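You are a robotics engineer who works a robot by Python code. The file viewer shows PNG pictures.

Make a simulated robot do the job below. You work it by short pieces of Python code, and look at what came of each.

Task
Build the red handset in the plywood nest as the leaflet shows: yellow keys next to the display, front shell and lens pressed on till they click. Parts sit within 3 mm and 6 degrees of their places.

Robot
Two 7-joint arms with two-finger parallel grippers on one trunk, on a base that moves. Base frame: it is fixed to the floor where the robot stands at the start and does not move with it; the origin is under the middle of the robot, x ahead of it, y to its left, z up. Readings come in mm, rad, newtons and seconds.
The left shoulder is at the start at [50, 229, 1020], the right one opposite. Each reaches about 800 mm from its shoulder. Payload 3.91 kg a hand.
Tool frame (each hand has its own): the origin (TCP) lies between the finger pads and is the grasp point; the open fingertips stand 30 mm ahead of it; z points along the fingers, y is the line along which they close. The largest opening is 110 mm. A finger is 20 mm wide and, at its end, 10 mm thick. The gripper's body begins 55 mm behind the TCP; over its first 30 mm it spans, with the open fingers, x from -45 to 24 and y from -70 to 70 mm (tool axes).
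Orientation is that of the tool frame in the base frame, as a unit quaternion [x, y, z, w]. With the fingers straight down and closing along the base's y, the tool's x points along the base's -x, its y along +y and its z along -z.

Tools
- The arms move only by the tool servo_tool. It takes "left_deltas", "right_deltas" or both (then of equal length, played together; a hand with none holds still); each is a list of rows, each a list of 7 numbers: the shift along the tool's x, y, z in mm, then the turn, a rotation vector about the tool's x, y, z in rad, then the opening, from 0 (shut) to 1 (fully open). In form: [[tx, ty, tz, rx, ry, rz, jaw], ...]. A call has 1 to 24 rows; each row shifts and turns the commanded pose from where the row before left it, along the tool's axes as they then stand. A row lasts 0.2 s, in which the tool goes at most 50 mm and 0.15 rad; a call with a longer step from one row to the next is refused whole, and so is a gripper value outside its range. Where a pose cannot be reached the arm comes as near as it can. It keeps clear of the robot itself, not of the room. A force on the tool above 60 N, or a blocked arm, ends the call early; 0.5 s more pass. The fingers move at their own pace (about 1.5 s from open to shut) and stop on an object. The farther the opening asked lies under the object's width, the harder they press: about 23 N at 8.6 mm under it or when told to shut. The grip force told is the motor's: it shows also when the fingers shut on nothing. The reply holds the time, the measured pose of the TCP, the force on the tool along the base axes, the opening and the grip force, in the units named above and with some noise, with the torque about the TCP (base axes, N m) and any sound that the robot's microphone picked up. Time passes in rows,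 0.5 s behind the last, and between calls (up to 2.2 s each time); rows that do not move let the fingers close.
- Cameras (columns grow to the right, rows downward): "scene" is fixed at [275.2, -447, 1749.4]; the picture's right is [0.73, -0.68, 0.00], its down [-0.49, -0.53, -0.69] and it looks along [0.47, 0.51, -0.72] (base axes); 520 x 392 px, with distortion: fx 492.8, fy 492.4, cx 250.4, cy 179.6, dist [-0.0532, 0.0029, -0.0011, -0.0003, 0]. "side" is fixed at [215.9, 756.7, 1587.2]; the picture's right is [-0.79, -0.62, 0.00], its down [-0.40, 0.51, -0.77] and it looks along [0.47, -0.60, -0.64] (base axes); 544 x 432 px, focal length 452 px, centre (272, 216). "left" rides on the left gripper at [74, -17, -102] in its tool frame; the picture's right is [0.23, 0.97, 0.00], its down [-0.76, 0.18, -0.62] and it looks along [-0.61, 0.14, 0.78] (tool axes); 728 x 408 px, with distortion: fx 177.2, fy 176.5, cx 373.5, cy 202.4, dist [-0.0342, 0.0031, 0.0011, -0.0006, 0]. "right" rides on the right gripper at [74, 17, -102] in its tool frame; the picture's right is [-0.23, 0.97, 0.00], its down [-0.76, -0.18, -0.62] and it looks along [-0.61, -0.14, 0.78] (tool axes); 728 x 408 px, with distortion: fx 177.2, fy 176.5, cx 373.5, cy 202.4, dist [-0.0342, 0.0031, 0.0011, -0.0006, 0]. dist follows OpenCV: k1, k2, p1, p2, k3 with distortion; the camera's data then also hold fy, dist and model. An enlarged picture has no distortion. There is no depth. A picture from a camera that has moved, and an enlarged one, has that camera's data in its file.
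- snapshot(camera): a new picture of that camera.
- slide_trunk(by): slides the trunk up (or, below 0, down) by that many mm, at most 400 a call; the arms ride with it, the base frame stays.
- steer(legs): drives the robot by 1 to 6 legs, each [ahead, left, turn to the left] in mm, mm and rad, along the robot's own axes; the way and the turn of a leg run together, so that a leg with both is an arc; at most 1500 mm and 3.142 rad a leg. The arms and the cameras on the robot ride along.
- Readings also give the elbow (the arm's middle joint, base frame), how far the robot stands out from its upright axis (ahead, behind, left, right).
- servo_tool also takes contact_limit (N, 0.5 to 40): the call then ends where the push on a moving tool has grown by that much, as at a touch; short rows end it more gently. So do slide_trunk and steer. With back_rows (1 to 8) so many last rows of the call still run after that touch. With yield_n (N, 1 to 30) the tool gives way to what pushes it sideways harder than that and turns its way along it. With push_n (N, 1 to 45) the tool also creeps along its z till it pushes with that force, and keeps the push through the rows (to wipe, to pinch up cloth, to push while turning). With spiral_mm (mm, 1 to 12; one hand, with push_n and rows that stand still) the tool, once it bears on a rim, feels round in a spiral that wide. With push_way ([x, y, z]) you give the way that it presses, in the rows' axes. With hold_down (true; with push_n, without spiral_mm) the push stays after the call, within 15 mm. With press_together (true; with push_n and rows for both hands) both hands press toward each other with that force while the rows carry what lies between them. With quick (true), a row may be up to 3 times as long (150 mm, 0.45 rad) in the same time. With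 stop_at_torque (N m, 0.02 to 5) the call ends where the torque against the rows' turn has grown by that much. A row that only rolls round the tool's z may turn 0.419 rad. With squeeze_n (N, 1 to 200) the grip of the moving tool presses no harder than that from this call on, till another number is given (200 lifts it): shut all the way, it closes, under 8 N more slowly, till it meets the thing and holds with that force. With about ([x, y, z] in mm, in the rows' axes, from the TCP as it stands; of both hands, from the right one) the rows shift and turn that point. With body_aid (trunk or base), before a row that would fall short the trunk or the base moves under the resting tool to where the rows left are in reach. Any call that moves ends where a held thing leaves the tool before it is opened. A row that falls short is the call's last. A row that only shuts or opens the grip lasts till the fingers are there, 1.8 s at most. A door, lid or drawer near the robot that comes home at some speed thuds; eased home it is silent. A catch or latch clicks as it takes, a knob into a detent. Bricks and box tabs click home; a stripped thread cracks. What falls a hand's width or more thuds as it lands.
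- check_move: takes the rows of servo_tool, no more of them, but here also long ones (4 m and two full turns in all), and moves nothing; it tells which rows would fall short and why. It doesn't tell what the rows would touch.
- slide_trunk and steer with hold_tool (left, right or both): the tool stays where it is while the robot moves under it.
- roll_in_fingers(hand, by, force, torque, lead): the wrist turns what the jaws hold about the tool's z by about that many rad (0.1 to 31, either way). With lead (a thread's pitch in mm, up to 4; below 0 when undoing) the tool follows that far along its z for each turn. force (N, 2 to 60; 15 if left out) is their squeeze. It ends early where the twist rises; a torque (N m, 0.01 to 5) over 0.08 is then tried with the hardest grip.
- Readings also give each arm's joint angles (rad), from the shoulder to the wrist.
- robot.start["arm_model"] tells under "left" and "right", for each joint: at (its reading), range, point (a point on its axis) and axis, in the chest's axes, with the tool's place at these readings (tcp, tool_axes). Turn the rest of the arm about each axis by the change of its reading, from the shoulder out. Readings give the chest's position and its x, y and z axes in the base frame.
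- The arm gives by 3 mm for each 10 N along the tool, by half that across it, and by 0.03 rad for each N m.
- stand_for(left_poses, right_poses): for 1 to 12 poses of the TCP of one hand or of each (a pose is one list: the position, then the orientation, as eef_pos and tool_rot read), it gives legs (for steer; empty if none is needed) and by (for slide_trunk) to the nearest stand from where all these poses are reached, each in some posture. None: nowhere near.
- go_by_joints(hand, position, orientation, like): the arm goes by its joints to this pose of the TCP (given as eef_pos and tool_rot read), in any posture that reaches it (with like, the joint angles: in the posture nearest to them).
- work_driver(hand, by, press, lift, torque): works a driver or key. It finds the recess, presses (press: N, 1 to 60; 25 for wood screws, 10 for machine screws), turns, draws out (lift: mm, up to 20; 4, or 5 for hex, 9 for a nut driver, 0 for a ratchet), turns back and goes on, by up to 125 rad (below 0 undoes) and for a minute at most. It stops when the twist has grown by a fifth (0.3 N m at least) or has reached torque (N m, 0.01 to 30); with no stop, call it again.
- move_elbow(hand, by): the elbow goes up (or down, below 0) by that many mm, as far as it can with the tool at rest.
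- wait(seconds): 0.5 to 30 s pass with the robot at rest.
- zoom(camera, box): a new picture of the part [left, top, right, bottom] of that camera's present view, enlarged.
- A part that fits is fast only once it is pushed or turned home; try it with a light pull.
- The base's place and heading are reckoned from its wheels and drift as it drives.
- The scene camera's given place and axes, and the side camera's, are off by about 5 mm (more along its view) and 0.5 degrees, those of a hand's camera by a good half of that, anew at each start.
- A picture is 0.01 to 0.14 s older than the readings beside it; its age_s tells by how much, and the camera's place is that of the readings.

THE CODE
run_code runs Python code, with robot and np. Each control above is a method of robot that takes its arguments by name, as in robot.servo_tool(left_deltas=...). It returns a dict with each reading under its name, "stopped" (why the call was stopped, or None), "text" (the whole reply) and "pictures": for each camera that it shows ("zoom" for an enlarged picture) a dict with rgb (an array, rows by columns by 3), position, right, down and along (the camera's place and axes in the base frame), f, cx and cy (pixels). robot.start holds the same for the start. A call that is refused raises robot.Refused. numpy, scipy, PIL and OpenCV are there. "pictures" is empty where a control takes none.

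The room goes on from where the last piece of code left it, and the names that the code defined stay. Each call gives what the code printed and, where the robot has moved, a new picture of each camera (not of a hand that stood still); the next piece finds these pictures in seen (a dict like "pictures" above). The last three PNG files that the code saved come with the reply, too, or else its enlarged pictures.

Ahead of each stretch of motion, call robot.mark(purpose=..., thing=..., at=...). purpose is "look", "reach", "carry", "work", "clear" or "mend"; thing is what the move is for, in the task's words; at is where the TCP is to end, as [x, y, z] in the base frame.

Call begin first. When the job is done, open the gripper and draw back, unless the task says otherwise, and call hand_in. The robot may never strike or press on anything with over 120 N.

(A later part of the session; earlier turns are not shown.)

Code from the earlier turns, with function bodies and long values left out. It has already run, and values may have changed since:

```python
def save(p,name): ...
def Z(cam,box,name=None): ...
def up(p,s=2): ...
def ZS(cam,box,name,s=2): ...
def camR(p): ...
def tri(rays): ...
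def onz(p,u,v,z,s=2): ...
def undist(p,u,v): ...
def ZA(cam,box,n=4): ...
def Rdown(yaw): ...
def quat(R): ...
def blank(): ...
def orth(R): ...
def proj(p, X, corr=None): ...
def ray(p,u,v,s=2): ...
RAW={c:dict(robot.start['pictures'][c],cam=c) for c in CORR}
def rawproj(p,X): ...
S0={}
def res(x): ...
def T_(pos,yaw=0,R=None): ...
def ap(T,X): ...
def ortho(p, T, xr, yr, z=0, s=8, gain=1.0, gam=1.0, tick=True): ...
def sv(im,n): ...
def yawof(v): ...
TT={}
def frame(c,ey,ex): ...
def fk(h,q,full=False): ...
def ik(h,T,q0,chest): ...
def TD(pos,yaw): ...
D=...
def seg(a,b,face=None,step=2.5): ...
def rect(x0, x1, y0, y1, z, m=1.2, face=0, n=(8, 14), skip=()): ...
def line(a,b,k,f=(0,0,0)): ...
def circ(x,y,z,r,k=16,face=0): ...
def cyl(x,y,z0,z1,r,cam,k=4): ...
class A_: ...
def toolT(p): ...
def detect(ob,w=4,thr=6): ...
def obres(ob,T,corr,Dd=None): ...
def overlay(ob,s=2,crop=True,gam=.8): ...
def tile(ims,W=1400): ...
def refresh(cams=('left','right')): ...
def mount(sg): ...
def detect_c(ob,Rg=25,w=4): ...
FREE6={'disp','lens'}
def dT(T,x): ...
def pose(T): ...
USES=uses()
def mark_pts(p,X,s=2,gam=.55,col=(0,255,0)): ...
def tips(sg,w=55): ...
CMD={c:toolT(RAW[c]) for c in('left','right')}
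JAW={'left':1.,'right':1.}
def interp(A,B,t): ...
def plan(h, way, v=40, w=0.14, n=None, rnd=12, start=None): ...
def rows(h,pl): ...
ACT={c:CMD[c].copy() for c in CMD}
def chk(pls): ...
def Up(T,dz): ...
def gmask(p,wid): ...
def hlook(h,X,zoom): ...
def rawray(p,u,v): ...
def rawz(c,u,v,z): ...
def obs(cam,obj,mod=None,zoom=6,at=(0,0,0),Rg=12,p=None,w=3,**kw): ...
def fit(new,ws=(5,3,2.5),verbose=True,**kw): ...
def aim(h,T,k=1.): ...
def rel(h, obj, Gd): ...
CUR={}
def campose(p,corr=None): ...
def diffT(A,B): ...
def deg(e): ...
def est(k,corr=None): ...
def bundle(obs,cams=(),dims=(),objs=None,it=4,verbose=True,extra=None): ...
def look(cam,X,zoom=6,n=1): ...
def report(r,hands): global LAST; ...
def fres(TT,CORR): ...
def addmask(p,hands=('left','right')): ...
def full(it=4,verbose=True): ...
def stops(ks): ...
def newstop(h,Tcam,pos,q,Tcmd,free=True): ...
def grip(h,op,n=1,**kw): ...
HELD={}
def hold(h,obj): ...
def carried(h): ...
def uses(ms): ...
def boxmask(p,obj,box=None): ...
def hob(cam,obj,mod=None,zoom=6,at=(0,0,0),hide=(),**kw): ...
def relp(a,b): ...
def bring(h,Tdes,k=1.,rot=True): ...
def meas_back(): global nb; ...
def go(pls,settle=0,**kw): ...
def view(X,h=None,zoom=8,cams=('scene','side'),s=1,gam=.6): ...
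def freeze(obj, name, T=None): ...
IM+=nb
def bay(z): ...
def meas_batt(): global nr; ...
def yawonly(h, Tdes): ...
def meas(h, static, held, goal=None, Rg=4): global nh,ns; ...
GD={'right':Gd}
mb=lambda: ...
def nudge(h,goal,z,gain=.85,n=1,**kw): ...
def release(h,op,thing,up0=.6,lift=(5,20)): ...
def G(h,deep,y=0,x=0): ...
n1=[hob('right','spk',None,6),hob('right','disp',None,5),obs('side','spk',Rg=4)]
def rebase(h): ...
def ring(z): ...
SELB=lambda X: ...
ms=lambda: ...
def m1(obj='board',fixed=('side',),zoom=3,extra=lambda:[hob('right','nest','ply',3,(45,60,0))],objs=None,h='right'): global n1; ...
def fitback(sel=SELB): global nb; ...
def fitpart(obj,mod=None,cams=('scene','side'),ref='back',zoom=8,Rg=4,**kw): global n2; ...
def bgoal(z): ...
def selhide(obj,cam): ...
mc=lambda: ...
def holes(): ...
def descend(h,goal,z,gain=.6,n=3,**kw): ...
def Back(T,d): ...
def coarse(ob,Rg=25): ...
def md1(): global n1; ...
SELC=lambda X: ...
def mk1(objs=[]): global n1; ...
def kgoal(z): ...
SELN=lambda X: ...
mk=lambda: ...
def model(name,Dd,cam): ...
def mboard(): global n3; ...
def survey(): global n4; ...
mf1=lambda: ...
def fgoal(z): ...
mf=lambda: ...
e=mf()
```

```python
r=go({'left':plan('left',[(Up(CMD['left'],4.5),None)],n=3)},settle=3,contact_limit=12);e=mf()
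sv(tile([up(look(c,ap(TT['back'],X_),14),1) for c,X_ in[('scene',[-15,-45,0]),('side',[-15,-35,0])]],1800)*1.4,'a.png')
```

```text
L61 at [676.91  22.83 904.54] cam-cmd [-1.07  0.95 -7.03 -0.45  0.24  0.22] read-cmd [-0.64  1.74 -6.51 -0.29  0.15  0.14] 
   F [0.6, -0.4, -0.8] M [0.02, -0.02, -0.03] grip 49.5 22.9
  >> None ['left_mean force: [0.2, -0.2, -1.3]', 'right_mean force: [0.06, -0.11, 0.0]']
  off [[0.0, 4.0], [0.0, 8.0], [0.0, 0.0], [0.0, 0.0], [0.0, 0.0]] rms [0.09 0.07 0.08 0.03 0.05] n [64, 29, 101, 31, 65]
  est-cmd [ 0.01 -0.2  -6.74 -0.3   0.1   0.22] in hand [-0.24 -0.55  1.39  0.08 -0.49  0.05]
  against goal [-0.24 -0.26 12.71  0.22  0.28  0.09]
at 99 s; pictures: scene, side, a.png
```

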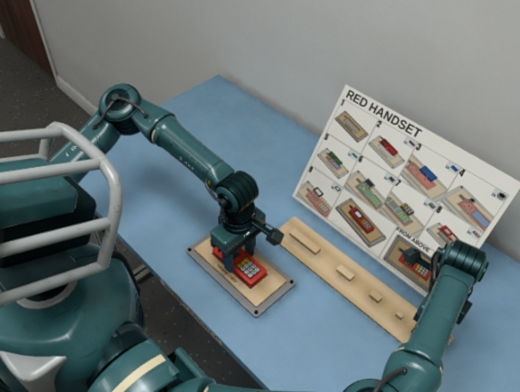

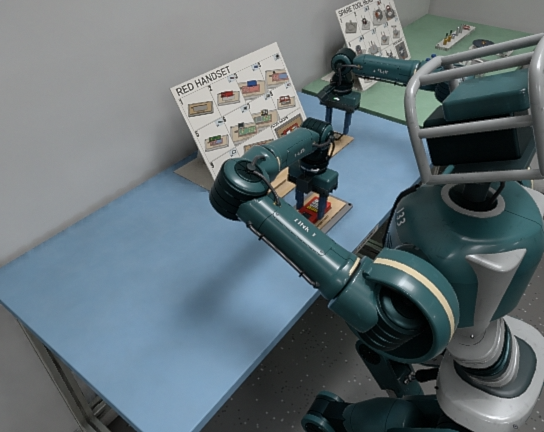

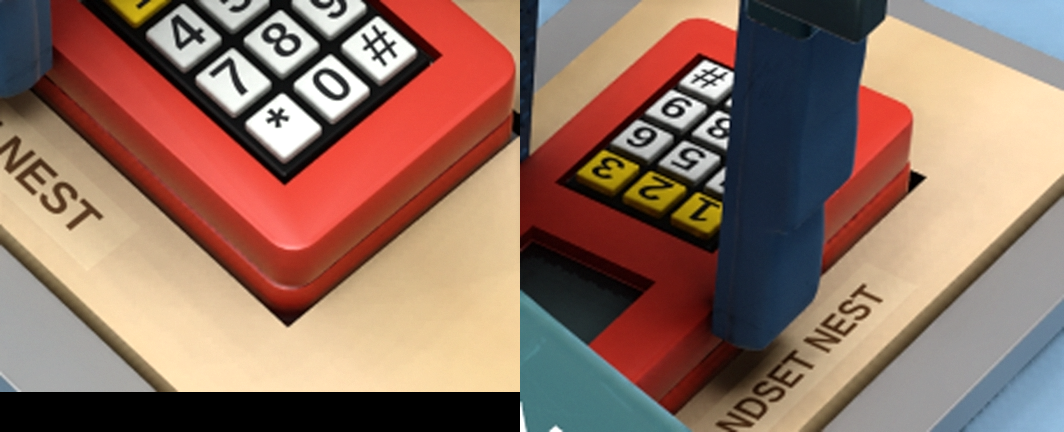

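```python
robot.mark(purpose='work',thing='front shell',at=Up(ACT['left'],-2)[:3,3].tolist())
r=go({'left':plan('left',[(Up(CMD['left'],-3.5),None)],n=2)},settle=1,contact_limit=6);e=mf()
if e[2]<11.4:
    rebase('left');A=Up(CMD['left'],.6);Tr=TD([720,400,990],280)
    robot.mark(purpose='clear',thing='front shell',at=Tr[:3,3].tolist())
    pl=[(A,60/110),(A,64/110),(A,64/110)];JAW['left']=64/110
    pl+=plan('left',[(Up(A,55),70),(Tr,90)],v=36,start=A)
    r=go({'left':pl});HELD.pop('left')
    fitpart('front',ref='nest',zoom=6)
sv(tile(view(TT['back'][:3,3],None,7),1460),'a.png')
refresh(['right']);L=LAST;newstop('right',toolT(RAW['right']),L['right_eef_pos'],L['right_tool_rot'],CMD['right']);ACT['right']=est(CUR['right']);RAW['right']['stop']=CUR['right']
ol=hob('right','lens',None,6,Rg=16);print(ol['off'])
sv(tile([overlay(ol,2,True,.5)]+[overlay(o,3,True,.5) for o in IM if o['obj']=='lens'][:2],1600),'b.png')
```

```text
L62 at [677.32  22.56 902.77] cam-cmd [-1.11  0.64 -5.78 -0.46  0.11  0.2 ] read-cmd [ 1.06  0.94 -4.31 -0.37  0.07  0.14] 
   F [-0.4, 1.9, 3.8] M [-0.04, 0.01, 0.0] grip 49.5 22.6
  off [[2.0, 0.0], [3.0, 1.0], [0.0, 0.0], [0.0, 0.0], [0.0, 0.0]] rms [0.1  0.06 0.08 0.04 0.05] n [64, 30, 101, 31, 65]
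  est-cmd [ 0.39  0.42 -5.05 -0.37 -0.    0.22] in hand [-0.23 -0.58  1.42  0.11 -0.47  0.05]
  against goal [ 0.19  0.35 10.87  0.13  0.15  0.09]
L63 at [717.95 403.72 982.16] cam-cmd [-2.49  4.05 -7.68 -0.32  0.38 -0.07] read-cmd [-1.6   3.4  -8.   -0.37  0.46 -0.18] 
   F [0.6, 0.4, 0.0] M [-0.03, 0.01, 0.01] grip 90.3 0.0
front in nest [ 0.88  0.74 13.71  0.09  0.4   0.5 ] [0.08 0.1 ]
[-5. -1.]
at 104 s; pictures: scene, left, side, a.png, b.png
```

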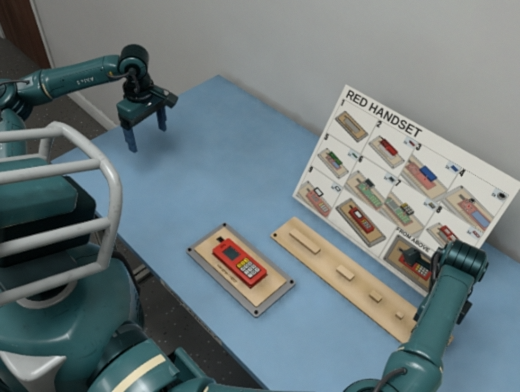

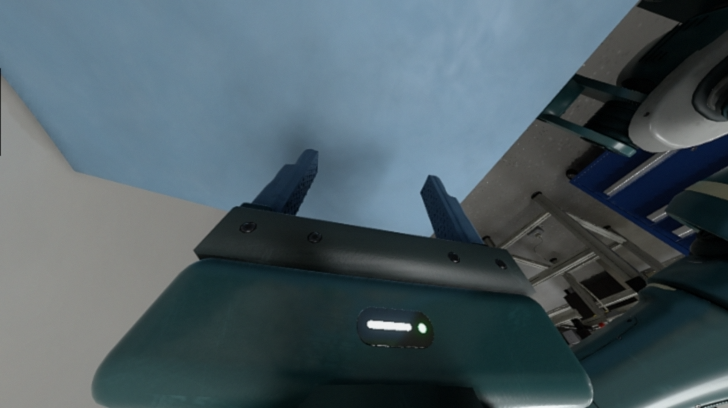

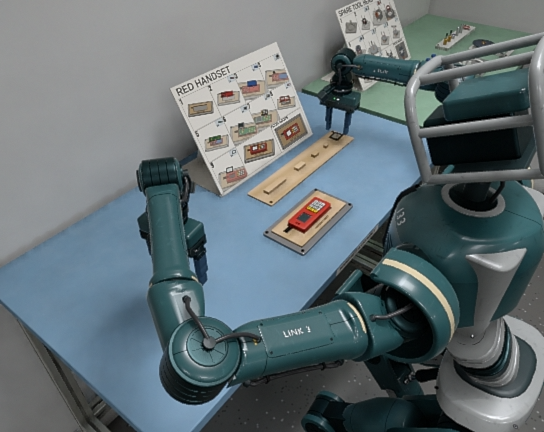

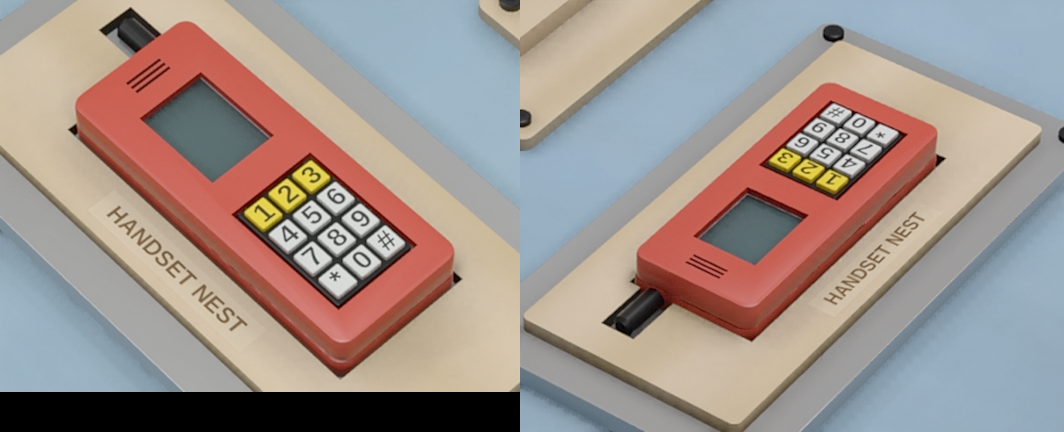

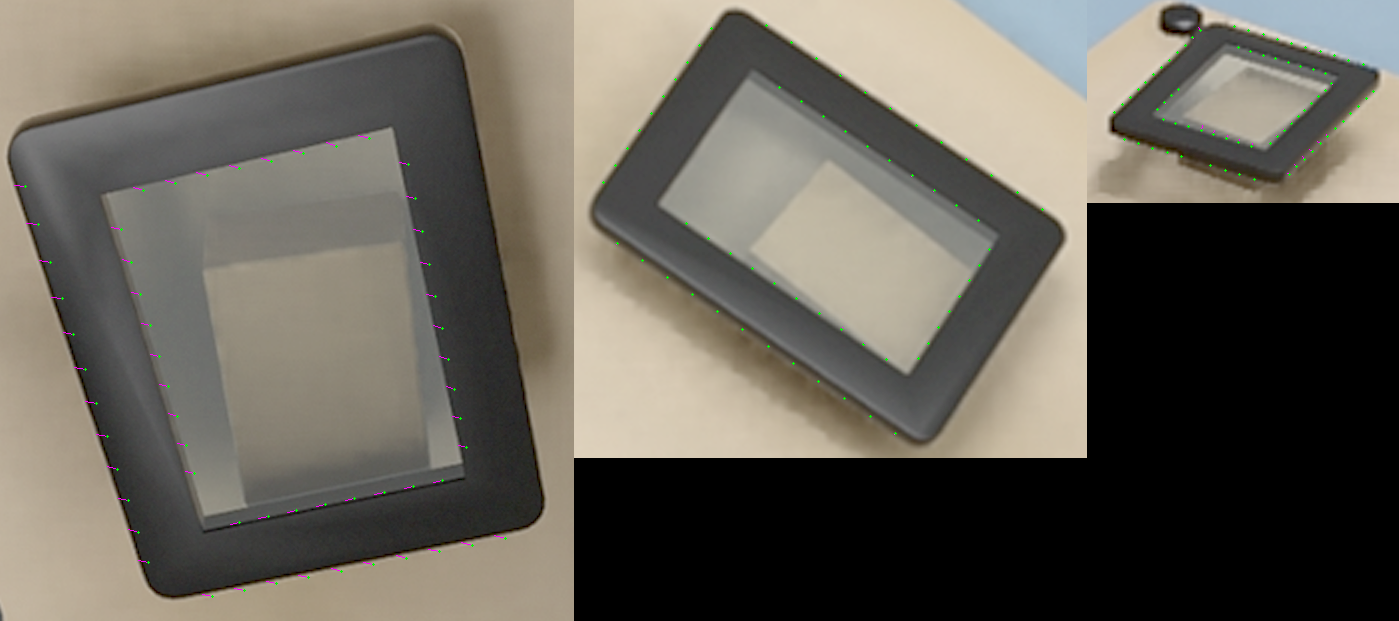

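```python
_model4=model
def model(name,Dd,cam):
    d=A_(Dd)
    if name=='lens2': return np.vstack(rect(-d.lw,d.lw,-d.ll,d.ll,0,n=(10,12),face=1)+rect(-d.lw,d.lw,-d.ll,d.ll,0,n=(5,6),face=-1)+rect(-d.lW,d.lW,-d.lL,d.lL,-.2,m=3,face=-1,n=(10,12))+rect(-d.lW,d.lW,-d.lL,d.lL,-d.lh,m=3,face=1,n=(6,6)))
    return _model4(name,Dd,cam)
USES.update(uses(['lens2']));FREE6.discard('lens');TT['lens']=T_(TT['lens'][:3,3],pose(TT['lens'])[5])
D.update(lw=10.95,ll=14.95,lW=16.9,lL=20.9,lh=2)
lo=[obs(c,'lens','lens2',p=S0['lens',c],Rg=0) for c in('scene','side')]+[hob('right','lens','lens2',6,Rg=12,fmin=.0),obs('side','lens','lens2',zoom=8,Rg=3)]
fit(lo,cams=[CUR['right']],dims=['lw','ll','lW','lL','lh'],ws=(2.5,));print({k:round(D[k],2) for k in D if k[0]=='l'});freeze('lens','lens0')
FREE6.discard('front');TT['front']=T_(TT['front'][:3,3],pose(TT['front'])[5]);fitpart('front',ref='nest',zoom=7,sel=lambda X:X[:,2]>-1)
GD['right']=G('right',2.2,0);Tg=TT['lens']@GD['right'];rebase('right');print(rel('right','lens',GD['right']))
robot.mark(purpose='reach',thing='lens',at=Tg[:3,3].tolist())
r=go({'right':plan('right',[(aim('right',Tg),None)],n=3)},settle=1)
def ml1(objs=[]):
    global n1
    n1=[hob('right','lens','lens2',5,Rg=12,fmin=0.),obs('side','lens','lens2',zoom=8,Rg=3)]
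    fit(n1,cams=[CUR['right']],objs=objs,ws=(3,2.5),verbose=False);e=rel('right','lens',GD['right']);print('  ',[o['off'].tolist() for o in n1],np.array([o['rms'] for o in n1]),pose(TT['lens']),'\n   hand against grasp',e);return e
e=ml1()
sv(tile([overlay(n1[0],1,False,.6)]+view(TT['lens'][:3,3],'right',12,('side',)),1460),'a.png')
```

```text
R64 [ 0.36  0.2   0.03  0.01 -0.   -0.01] sd [0.09 0.13 0.26 0.07 0.07 0.08]
lens [ 830.17 -343.59  870.1     0.      0.      5.93] sd [0.05 0.07 0.07 0.11] rms [0.11 0.16 0.06 0.12]
{'lw': 10.86, 'll': 14.81, 'lW': 16.87, 'lL': 20.88, 'lh': 2.13}
front in nest [ 0.66  0.77 13.83  0.    0.    0.39] [0.06 0.07]
[ 0.02 -0.51 16.02  0.05 -0.04 -0.44]
R65 at [ 829.4  -343.53  900.13] cam-cmd [-0.78 -0.76  0.15  0.16 -0.27 -0.21] read-cmd [-2.27  0.99  1.7   0.15 -0.03 -0.27] 
   F [0.1, -0.2, 0.0] M [-0.02, 0.0, -0.01] grip 48.1 0.1
   [[-2.0, 0.0], [0.0, 0.0]] [0.06 0.11] [ 830.17 -343.59  870.1     0.      0.      5.93] 
   hand against grasp [-0.44 -0.07  0.77  0.08 -0.05  0.09]
at 105 s; pictures: scene, right, side, a.png
```

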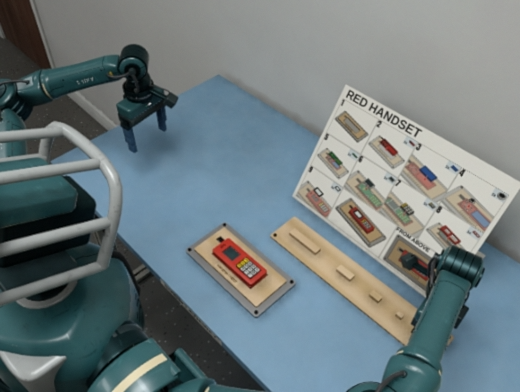

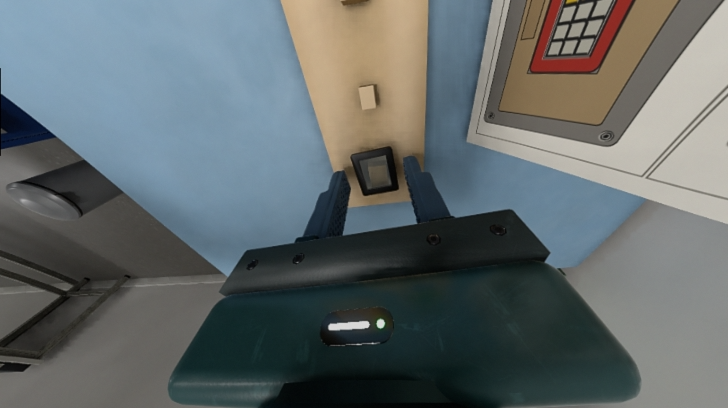

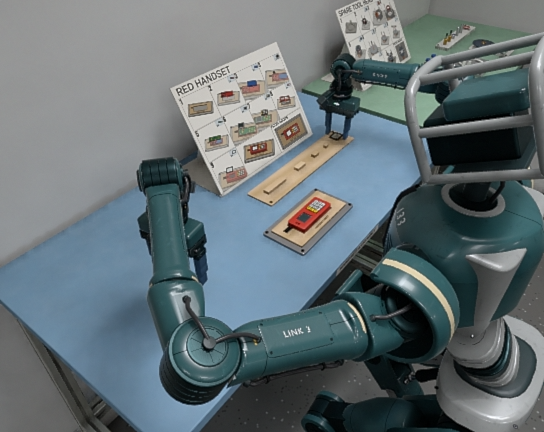

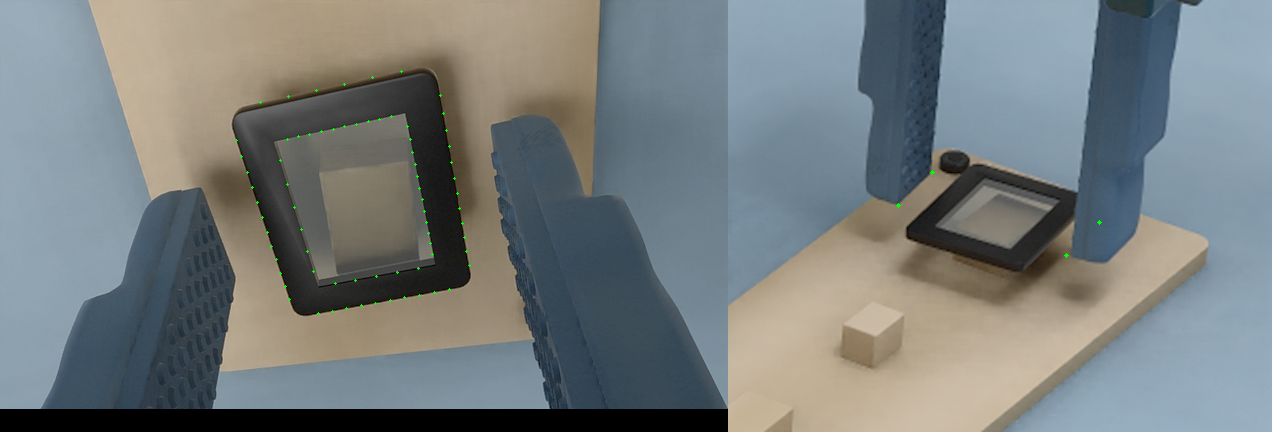

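```python
A=Up(CMD['right'],-1.0)
r=go({'right':[(A,40/110),(A,40/110)]});e=ml1()
if -1.0<e[2]<0.15:
    r=grip('right',0);e=ml1(['lens'])
sv(tile([overlay(n1[0],1,False,.6)]+view(TT['lens'][:3,3],'right',12,('side',)),1460),'a.png')
```

```text
R66 at [ 829.67 -343.71  899.68] cam-cmd [-1.41 -1.47  1.87  0.09 -0.16 -0.31] read-cmd [-0.57  0.99  1.1   0.07 -0.11 -0.27] 
   F [0.3, -0.2, -0.2] M [-0.01, 0.0, -0.01] grip 40.0 0.0
   [[-3.0, 4.0], [1.0, 0.0]] [0.07 0.11] [ 830.17 -343.59  870.1     0.      0.      5.93] 
   hand against grasp [ 0.03  0.36 -0.08  0.02 -0.03  0.07]
R67 at [ 829.62 -343.74  899.68] cam-cmd [-1.54 -1.46  1.86  0.1  -0.15 -0.31] read-cmd [-0.67  0.89  1.1   0.15 -0.03 -0.27] 
   F [-1.0, 0.6, 0.7] M [-0.01, -0.01, 0.0] grip 32.9 22.9
  >> None ['left_mean force: [-0.3, -0.18, 0.18]', 'right_mean force: [-0.3, 0.14, 0.31]']
   [[-4.0, 5.0], [1.0, 0.0]] [0.1  0.05] [ 829.44 -342.82  870.63    0.      0.      6.28] 
   hand against grasp [ 0.15  0.19 -0.5   0.09  0.02 -0.3 ]
at 107 s; pictures: scene, right, side, a.png
```

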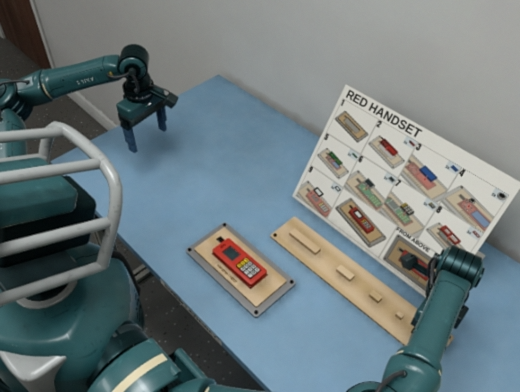

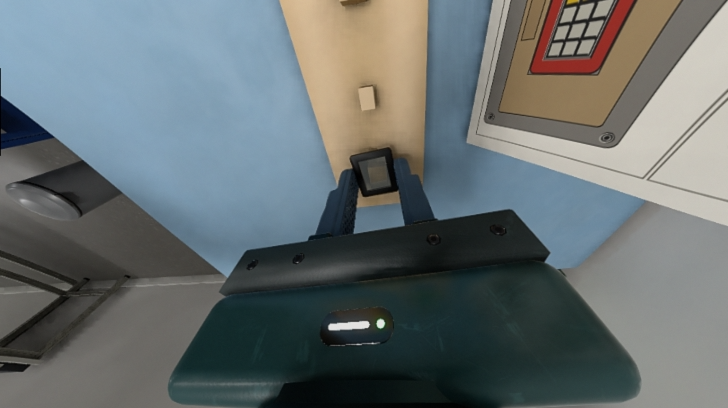

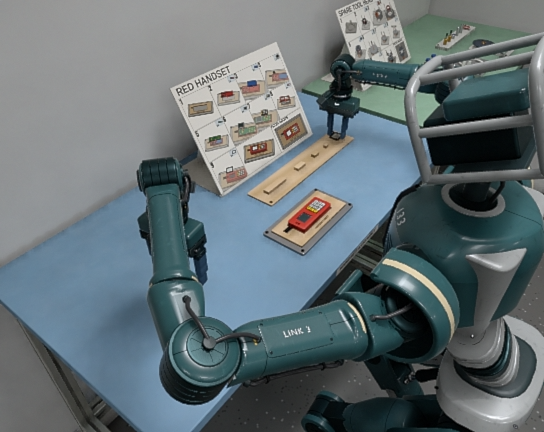

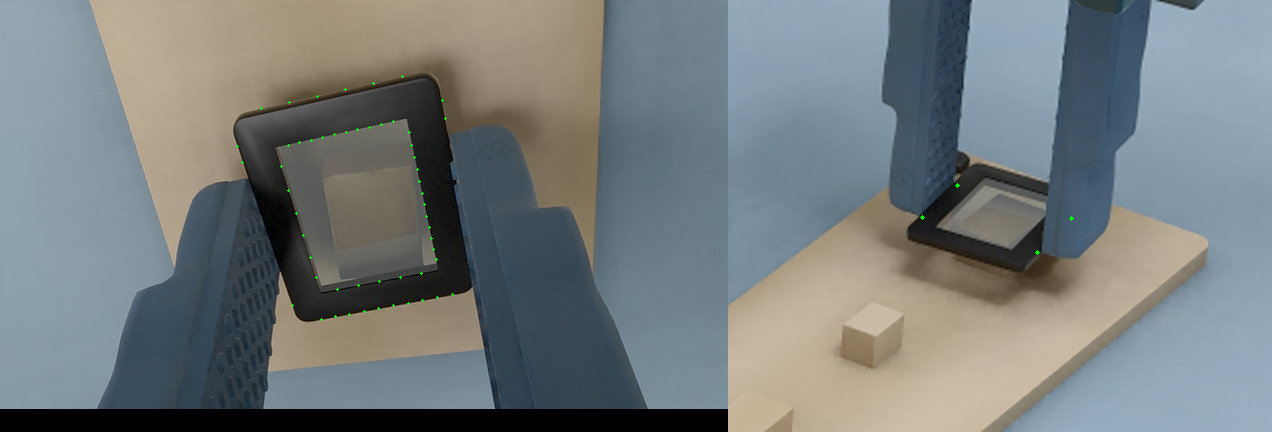

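```python
hold('right','lens');FREE6.add('lens');rebase('right')
def lgoal(z): return TT['front']@T_([0,(D['fy1']+D['fy2'])/2,z])
Tp=bring('right',lgoal(12.5))
robot.mark(purpose='carry',thing='lens',at=Up(Tp,-10.5)[:3,3].tolist())
A=Up(CMD['right'],40);A[:2,3]+=[-4,10]
r=go({'right':plan('right',[(A,None),(Up(Tp,24),None),(Tp,None)],v=34)},settle=1)
ml=lambda:meas('right',[lambda:hob('right','nest','ply',2.2,(0,60,0),['lens','front']),lambda:hob('right','front',None,3,(0,15,0),['lens'],sel=lambda X:X[:,2]>-1)],[lambda:hob('right','lens','lens2',5,Rg=5,fmin=0.),lambda:obs('side','lens','lens2',zoom=8,Rg=3),lambda:obs('scene','lens','lens2',zoom=8,Rg=3)],lgoal(0))
e=ml();sv(tile([overlay(o,1,False,.6) for o in[ns[1]]+nh],1460),'a.png')
```

```text
R68 at [677.72  48.23 915.69] cam-cmd [-0.14 -0.4  -0.96 -0.11  0.04  0.03] read-cmd [ 1.13 -0.03 -3.14 -0.01 -0.02  0.01] 
   F [0.4, 0.8, -0.4] M [-0.01, -0.02, -0.02] grip 32.9 23.1
  off [[-2.0, 0.0], [2.0, 9.0], [0.0, 0.0], [1.0, 2.0], [1.0, 3.0]] rms [0.12 0.16 0.11 0.06 0.08] n [59, 21, 53, 27, 28]
  est-cmd [ 0.8  -0.32 -2.49 -0.12 -0.05 -0.16] in hand [ 0.35  0.33  0.48  0.78  0.3  -0.34]
  against goal [ 0.73 -0.98  9.04 -0.96 -0.25  0.18]
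at 110 s; pictures: scene, right, side, a.png
```

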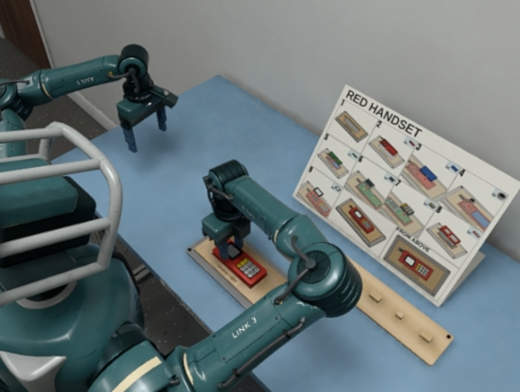

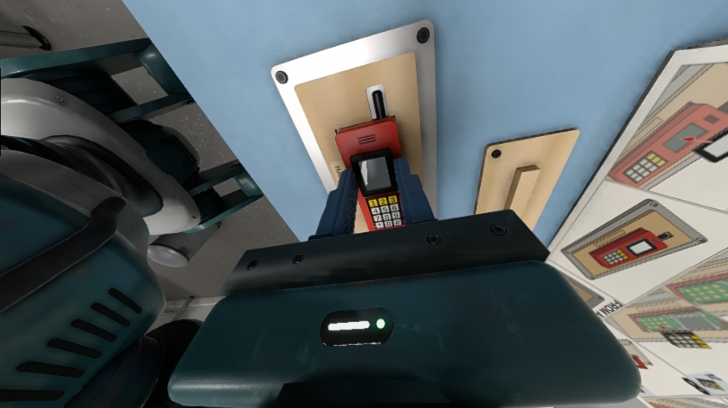

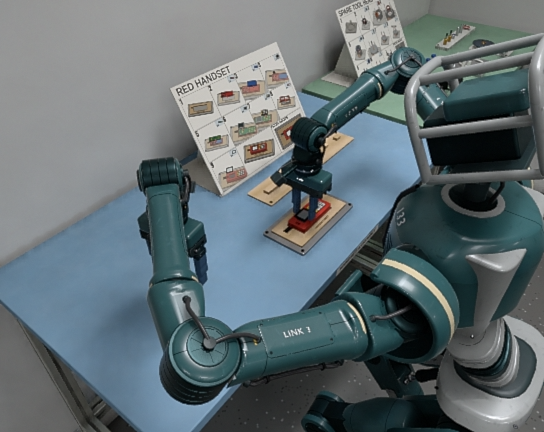

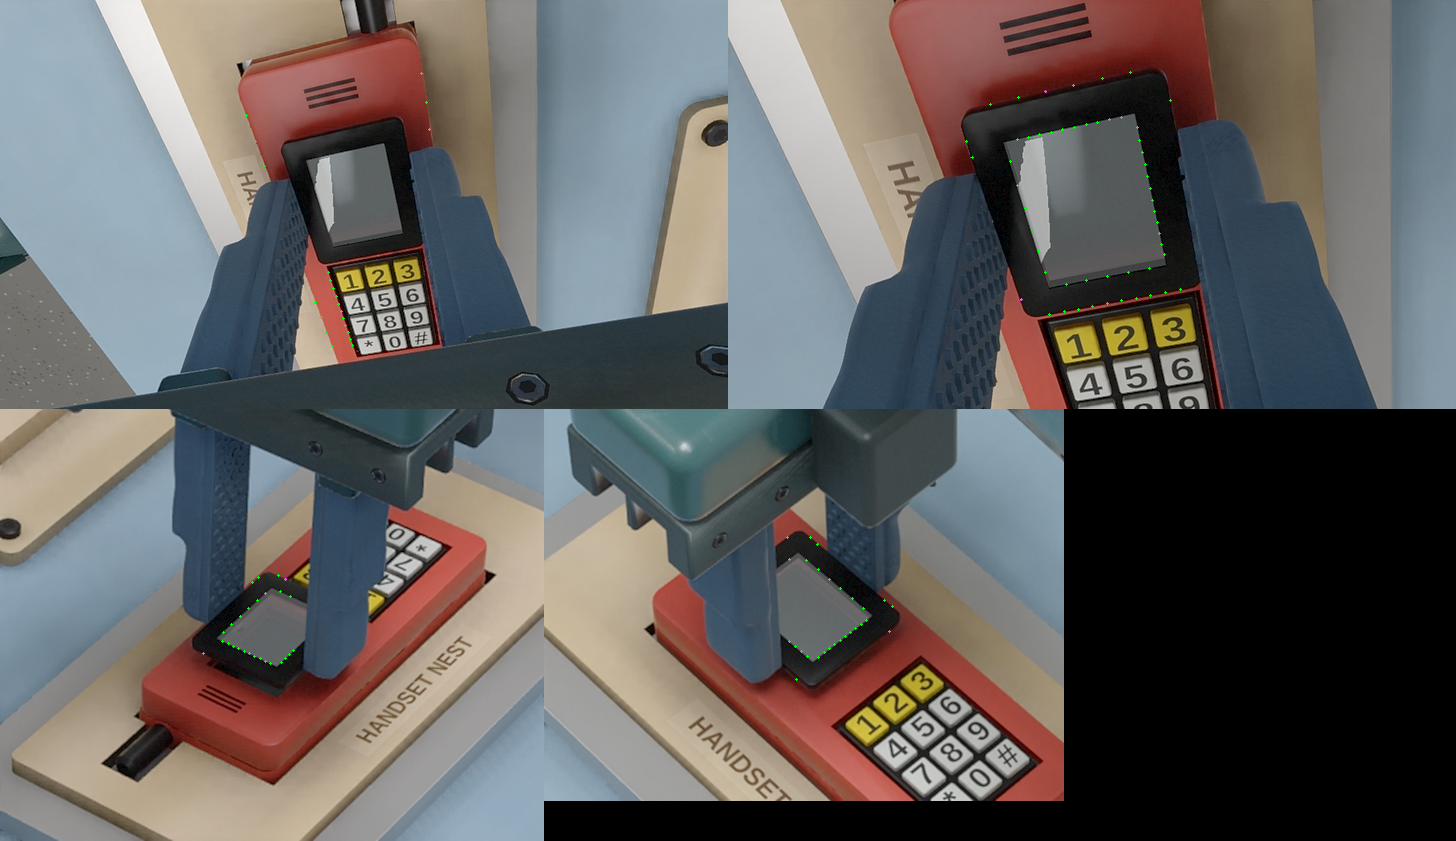

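```python
r=nudge('right',lgoal(0),6.2,.7,n=2,settle=1);e=ml()
if max(abs(e[:2]))<.5:
    r=descend('right',lgoal(0),0.8,.4,4,contact_limit=4);e=ml()
sv(tile([overlay(o,1,False,.6) for o in nh],1800),'a.png')
```

```text
R69 at [677.56  48.56 913.76] cam-cmd [ 1.   -1.89 -0.77 -0.15  0.07 -0.34] read-cmd [ 1.45  0.09 -1.5  -0.09  0.06 -0.36] 
   F [0.7, -1.0, 0.3] M [0.01, 0.0, 0.05] grip 32.9 23.1
  off [[-4.0, -2.0], [0.0, 7.0], [0.0, 0.0], [0.0, 0.0], [0.0, 0.0]] rms [0.14 0.11 0.12 0.04 0.08] n [56, 21, 53, 28, 28]
  est-cmd [ 1.65 -1.31 -1.1  -0.13 -0.   -0.53] in hand [ 0.36  0.38  0.39  0.65  0.36 -0.3 ]
  against goal [ 1.04 -1.28  7.68 -0.84 -0.26 -0.36]
at 111 s; pictures: scene, side, a.png
```

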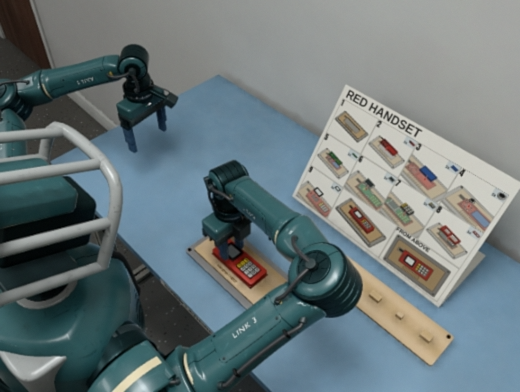

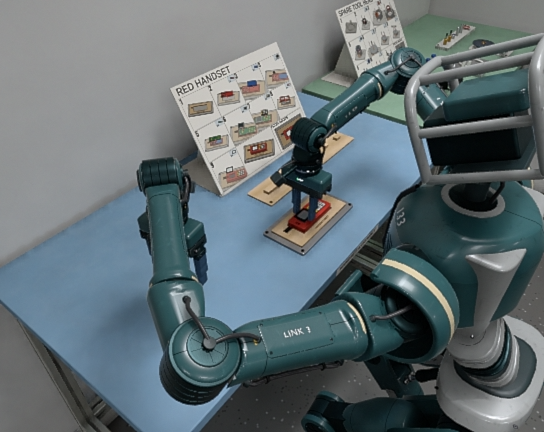

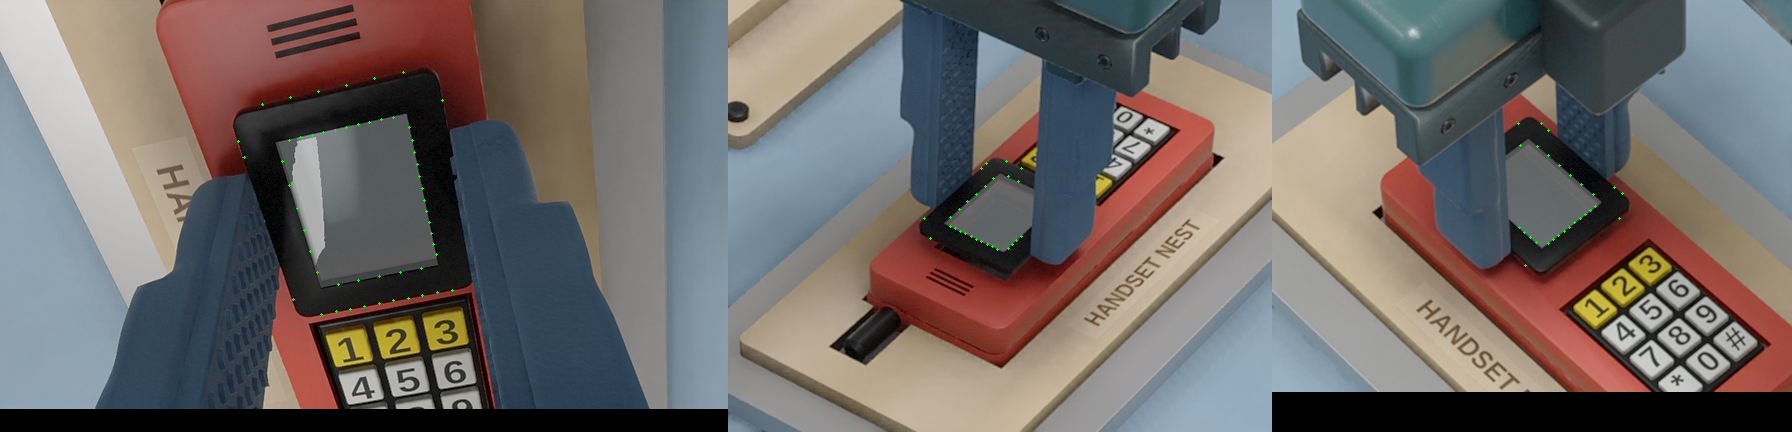

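```python
r=nudge('right',lgoal(0),6.0,.75,n=2,settle=1);e=ml()
if max(abs(e[:2]))<.5:
    r=descend('right',lgoal(0),0.8,.4,4,contact_limit=4);e=ml()
sv(tile([overlay(o,1,False,.6) for o in nh],1800),'a.png')
```

```text
R70 at [676.8   49.74 911.99] cam-cmd [ 0.56 -0.69 -0.84 -0.05 -0.02 -0.15] read-cmd [ 2.05 -0.15 -1.62 -0.17 -0.02 -0.14] 
   F [0.0, 0.7, -0.4] M [0.02, -0.01, 0.0] grip 32.9 23.7
  off [[-2.0, -2.0], [-1.0, -2.0], [0.0, 0.0], [0.0, 0.0], [1.0, 0.0]] rms [0.15 0.1  0.13 0.04 0.13] n [57, 29, 53, 32, 26]
  est-cmd [ 1.1  -0.98 -0.82 -0.11  0.   -0.3 ] in hand [ 0.29  0.39  0.49  0.74  0.31 -0.39]
  against goal [-0.25 -0.03  6.18 -0.91 -0.2   0.23]
R71 at [676.97  49.99 908.05] cam-cmd [ 2.12 -0.15  0.77 -0.13  0.06 -0.05] read-cmd [ 0.75  0.24 -0.34 -0.17 -0.02 -0.05] 
   F [-0.3, -2.1, 1.1] M [0.0, 0.03, -0.01] grip 32.9 23.2
  >> None ['heard: snap']
  off [[-3.0, -2.0], [-2.0, -3.0], [0.0, 0.0], [0.0, 0.0], [0.0, 0.0]] rms [0.16 0.07 0.05 0.07 0.06] n [54, 26, 53, 35, 33]
  est-cmd [ 1.43 -0.8   0.74 -0.18 -0.03 -0.2 ] in hand [ 0.39  0.43  0.4   0.51  0.48 -0.23]
  against goal [ 0.19  0.19  2.45 -0.77 -0.4   0.08]
at 113 s; pictures: scene, right, side, a.png
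```

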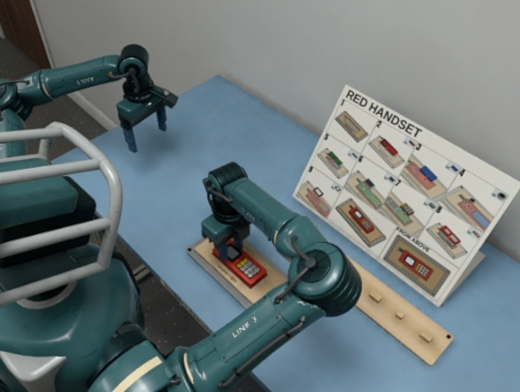

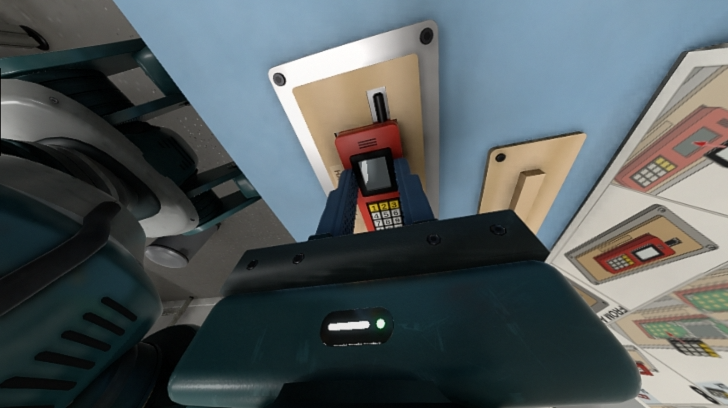

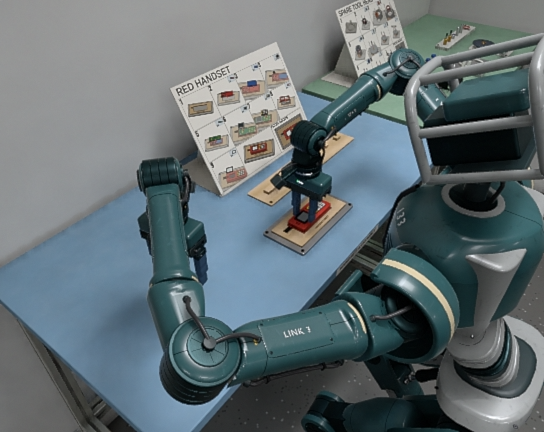

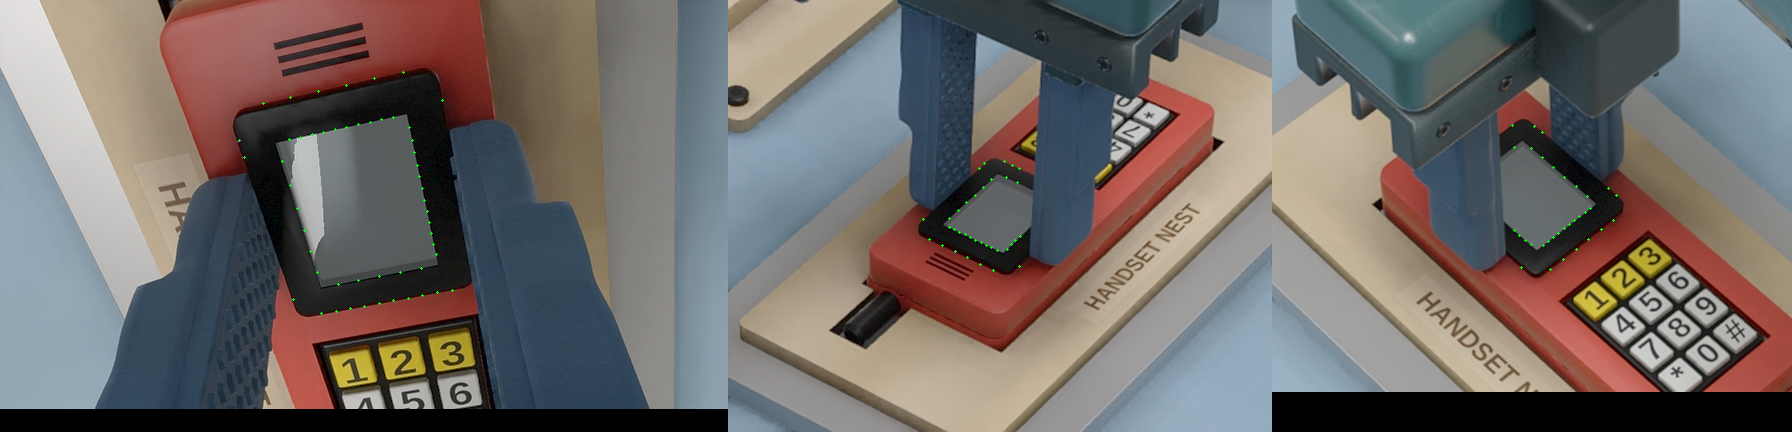

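```python
rebase('right');robot.mark(purpose='work',thing='lens',at=Up(ACT['right'],-.4)[:3,3].tolist())
A=CMD['right'].copy();A[1,3]-=.3
r=go({'right':plan('right',[(Up(A,-4),None)],n=3)},settle=2,contact_limit=18);e=ml()
if not r['stopped']:
    robot.mark(purpose='work',thing='lens',at=Up(A,1.5)[:3,3].tolist())
    r=go({'right':plan('right',[(Up(A,3.0),None)],n=4)},settle=3)
    Tf=TT['front'].copy();e=meas('right',[lambda:hob('right','nest','ply',2.2,(0,60,0),['lens','front'])],[lambda:hob('right','lens','lens2',5,Rg=5,fmin=0.),lambda:obs('side','lens','lens2',zoom=8,Rg=3),lambda:obs('scene','lens','lens2',zoom=8,Rg=3)],lgoal(0))
    FREE6.add('front');n2=[hob(c,'front',None,z,(0,y,0),['lens'],Rg=6,sel=lambda X:X[:,2]>-1) for c,z,y in[('scene',7,0),('side',7,0),('right',3,15)]];fit(n2,verbose=False);print('front in nest',relp('front','nest'),'lens in front',relp('lens','front'))
sv(tile([up(look(c,ap(TT['back'],X_),11),1) for c,X_ in[('scene',[-10,15,5]),('side',[-10,30,5])]],1800)*1.4,'a.png')
```

```text
R72 at [677.71  48.89 908.15] cam-cmd [ 0.09 -0.63  3.83  0.06 -0.14 -0.01] read-cmd [ 0.02  0.73  3.33  0.07 -0.1  -0.21] 
   F [-2.1, -0.6, 10.1] M [0.02, 0.06, -0.02] grip 32.9 22.9
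  >> None ['left_mean force: [0.02, -0.15, 0.08]', 'right_mean force: [-2.06, -0.81, 11.05]']
  off [[0.0, 0.0], [1.0, 0.0], [0.0, 1.0], [0.0, 0.0], [0.0, 0.0]] rms [0.15 0.09 0.04 0.06 0.06] n [56, 26, 53, 35, 33]
  est-cmd [-0.07  0.08  3.51  0.04 -0.17 -0.18] in hand [ 0.32  0.45  0.26  0.61  0.3  -0.2 ]
  against goal [ 0.18  0.02  2.1  -0.63 -0.36  0.06]
R73 at [677.68  49.36 909.95] cam-cmd [ 0.15  0.53 -1.97 -0.25  0.21 -0.03] read-cmd [-0.18  1.43 -1.27 -0.26  0.06 -0.21] 
   F [-2.4, -0.9, -1.5] M [-0.06, 0.1, 0.01] grip 32.9 22.7
  >> None ['left_mean force: [0.14, 0.13, -0.1]', 'right_mean force: [-1.58, -1.11, -1.58]']
  off [[-1.0, 0.0], [-1.0, 0.0], [0.0, 0.0], [0.0, 0.0]] rms [0.13 0.07 0.05 0.04] n [57, 54, 35, 33]
  est-cmd [ 0.31  0.33 -1.85 -0.19  0.15 -0.13] in hand [ 0.36  0.45  0.16  0.55  0.28 -0.13]
  against goal [ 0.34  0.19  3.84 -0.8  -0.03  0.04]
front in nest [ 0.9   1.   15.54 -0.4   0.68  0.31] lens in front [ 0.04 24.89  2.31 -0.41 -0.71  0.11]
at 116 s; pictures: scene, side, a.png
```

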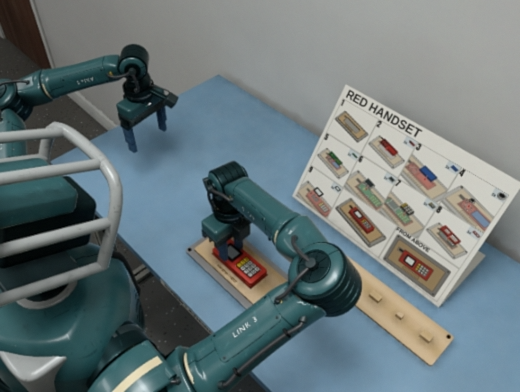

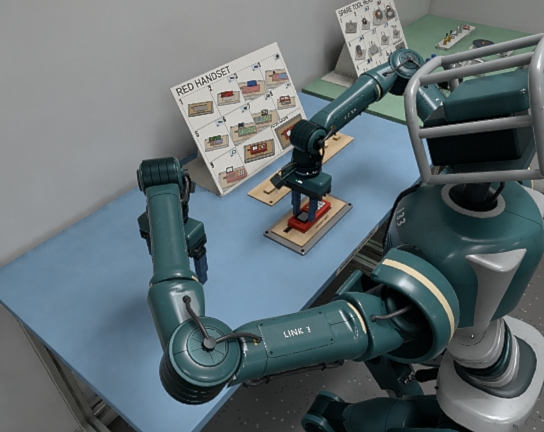

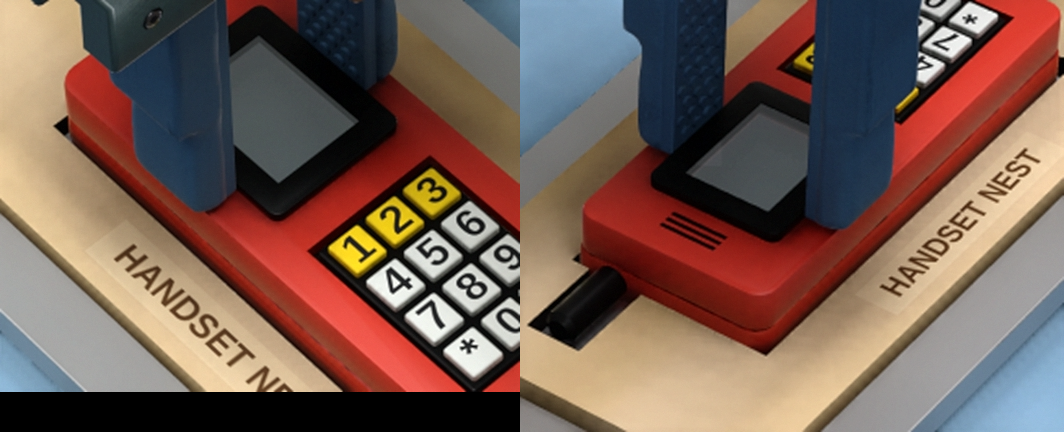

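```python
robot.mark(purpose='work',thing='lens',at=Up(ACT['right'],-1.7)[:3,3].tolist())
A=Up(CMD['right'],-3.6);A[:2,3]+=[-.7,-.4]
r=go({'right':plan('right',[(A,None)],n=2)},settle=2)
if r['right_ft_force'][2]>0 or r.get('right_mean force',[0,0,-1])[2]>-.3:
    rebase('right');A=Up(CMD['right'],.8);Tr=TD([720,-270,1000],95)
    robot.mark(purpose='clear',thing='lens',at=Tr[:3,3].tolist())
    pl=[(CMD['right'],40/110),(A,46/110),(A,46/110)];JAW['right']=46/110
    pl+=plan('right',[(Up(A,55),60),(Tr,90)],v=36,start=A)
    r=go({'right':pl});HELD.pop('right')
    TT['front']=Tf.copy();fitpart('front',ref='nest',zoom=7,sel=lambda X:(X[:,2]>-1)&((X[:,1]<0)|(np.abs(X[:,0])>20)|(X[:,1]>55)))
    TT['lens']=lgoal(2.1);fitpart('lens','lens2',ref='front');fitpart('key',ref='front',sel=lambda X:X[:,2]>-1)
sv(tile(view(TT['front'][:3,3],None,6.5,s=2,gam=.8),2200),'a.png')
```

```text
R74 at [677.23  48.62 908.43] cam-cmd [ 0.76 -0.42  0.88 -0.05 -0.12 -0.01] read-cmd [ 0.22  1.03  0.03 -0.01 -0.02 -0.05] 
   F [-1.9, -1.7, 4.7] M [-0.01, 0.06, 0.0] grip 32.9 23.1
  >> None ['left_mean force: [0.08, 0.01, 0.17]', 'right_mean force: [-1.72, -1.35, 3.49]']
R75 at [ 717.52 -269.27  999.55] cam-cmd [-2.36  0.36 -0.01 -0.14  0.07 -0.19] read-cmd [-2.6   1.1  -0.9  -0.16 -0.01 -0.22] 
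   F [-0.7, -0.3, 0.1] M [-0.01, 0.0, 0.01] grip 88.3 0.1
front in nest [ 0.65  0.89 13.87  0.03  0.27  0.39] [0.05 0.04]
lens in front [ 0.14 24.9   2.3  -0.06 -0.72  0.11] [0.08 0.07]
key in front [  0.19 -28.1    1.27   0.03  -0.4   -0.37] [0.03 0.04]
at 121 s; pictures: scene, right, side
```

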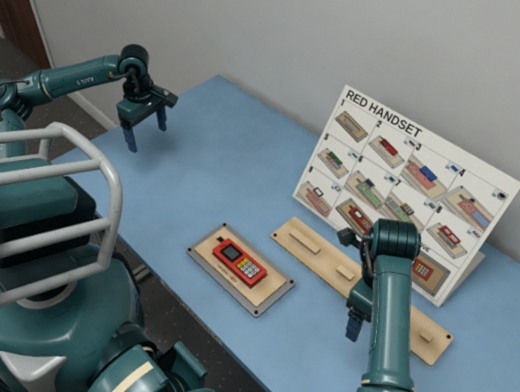

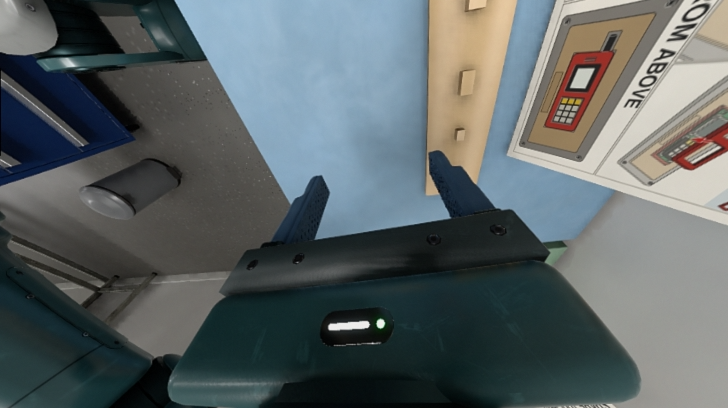

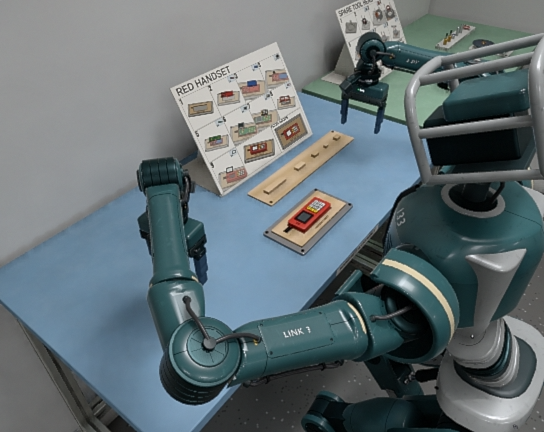

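```python
ims=view(TT['front'][:3,3],None,6.2,s=2,gam=.8)
sv(ims[0],'a.png');sv(ims[1],'b.png')
```

```text
at 121 s; pictures: a.png, b.png
```

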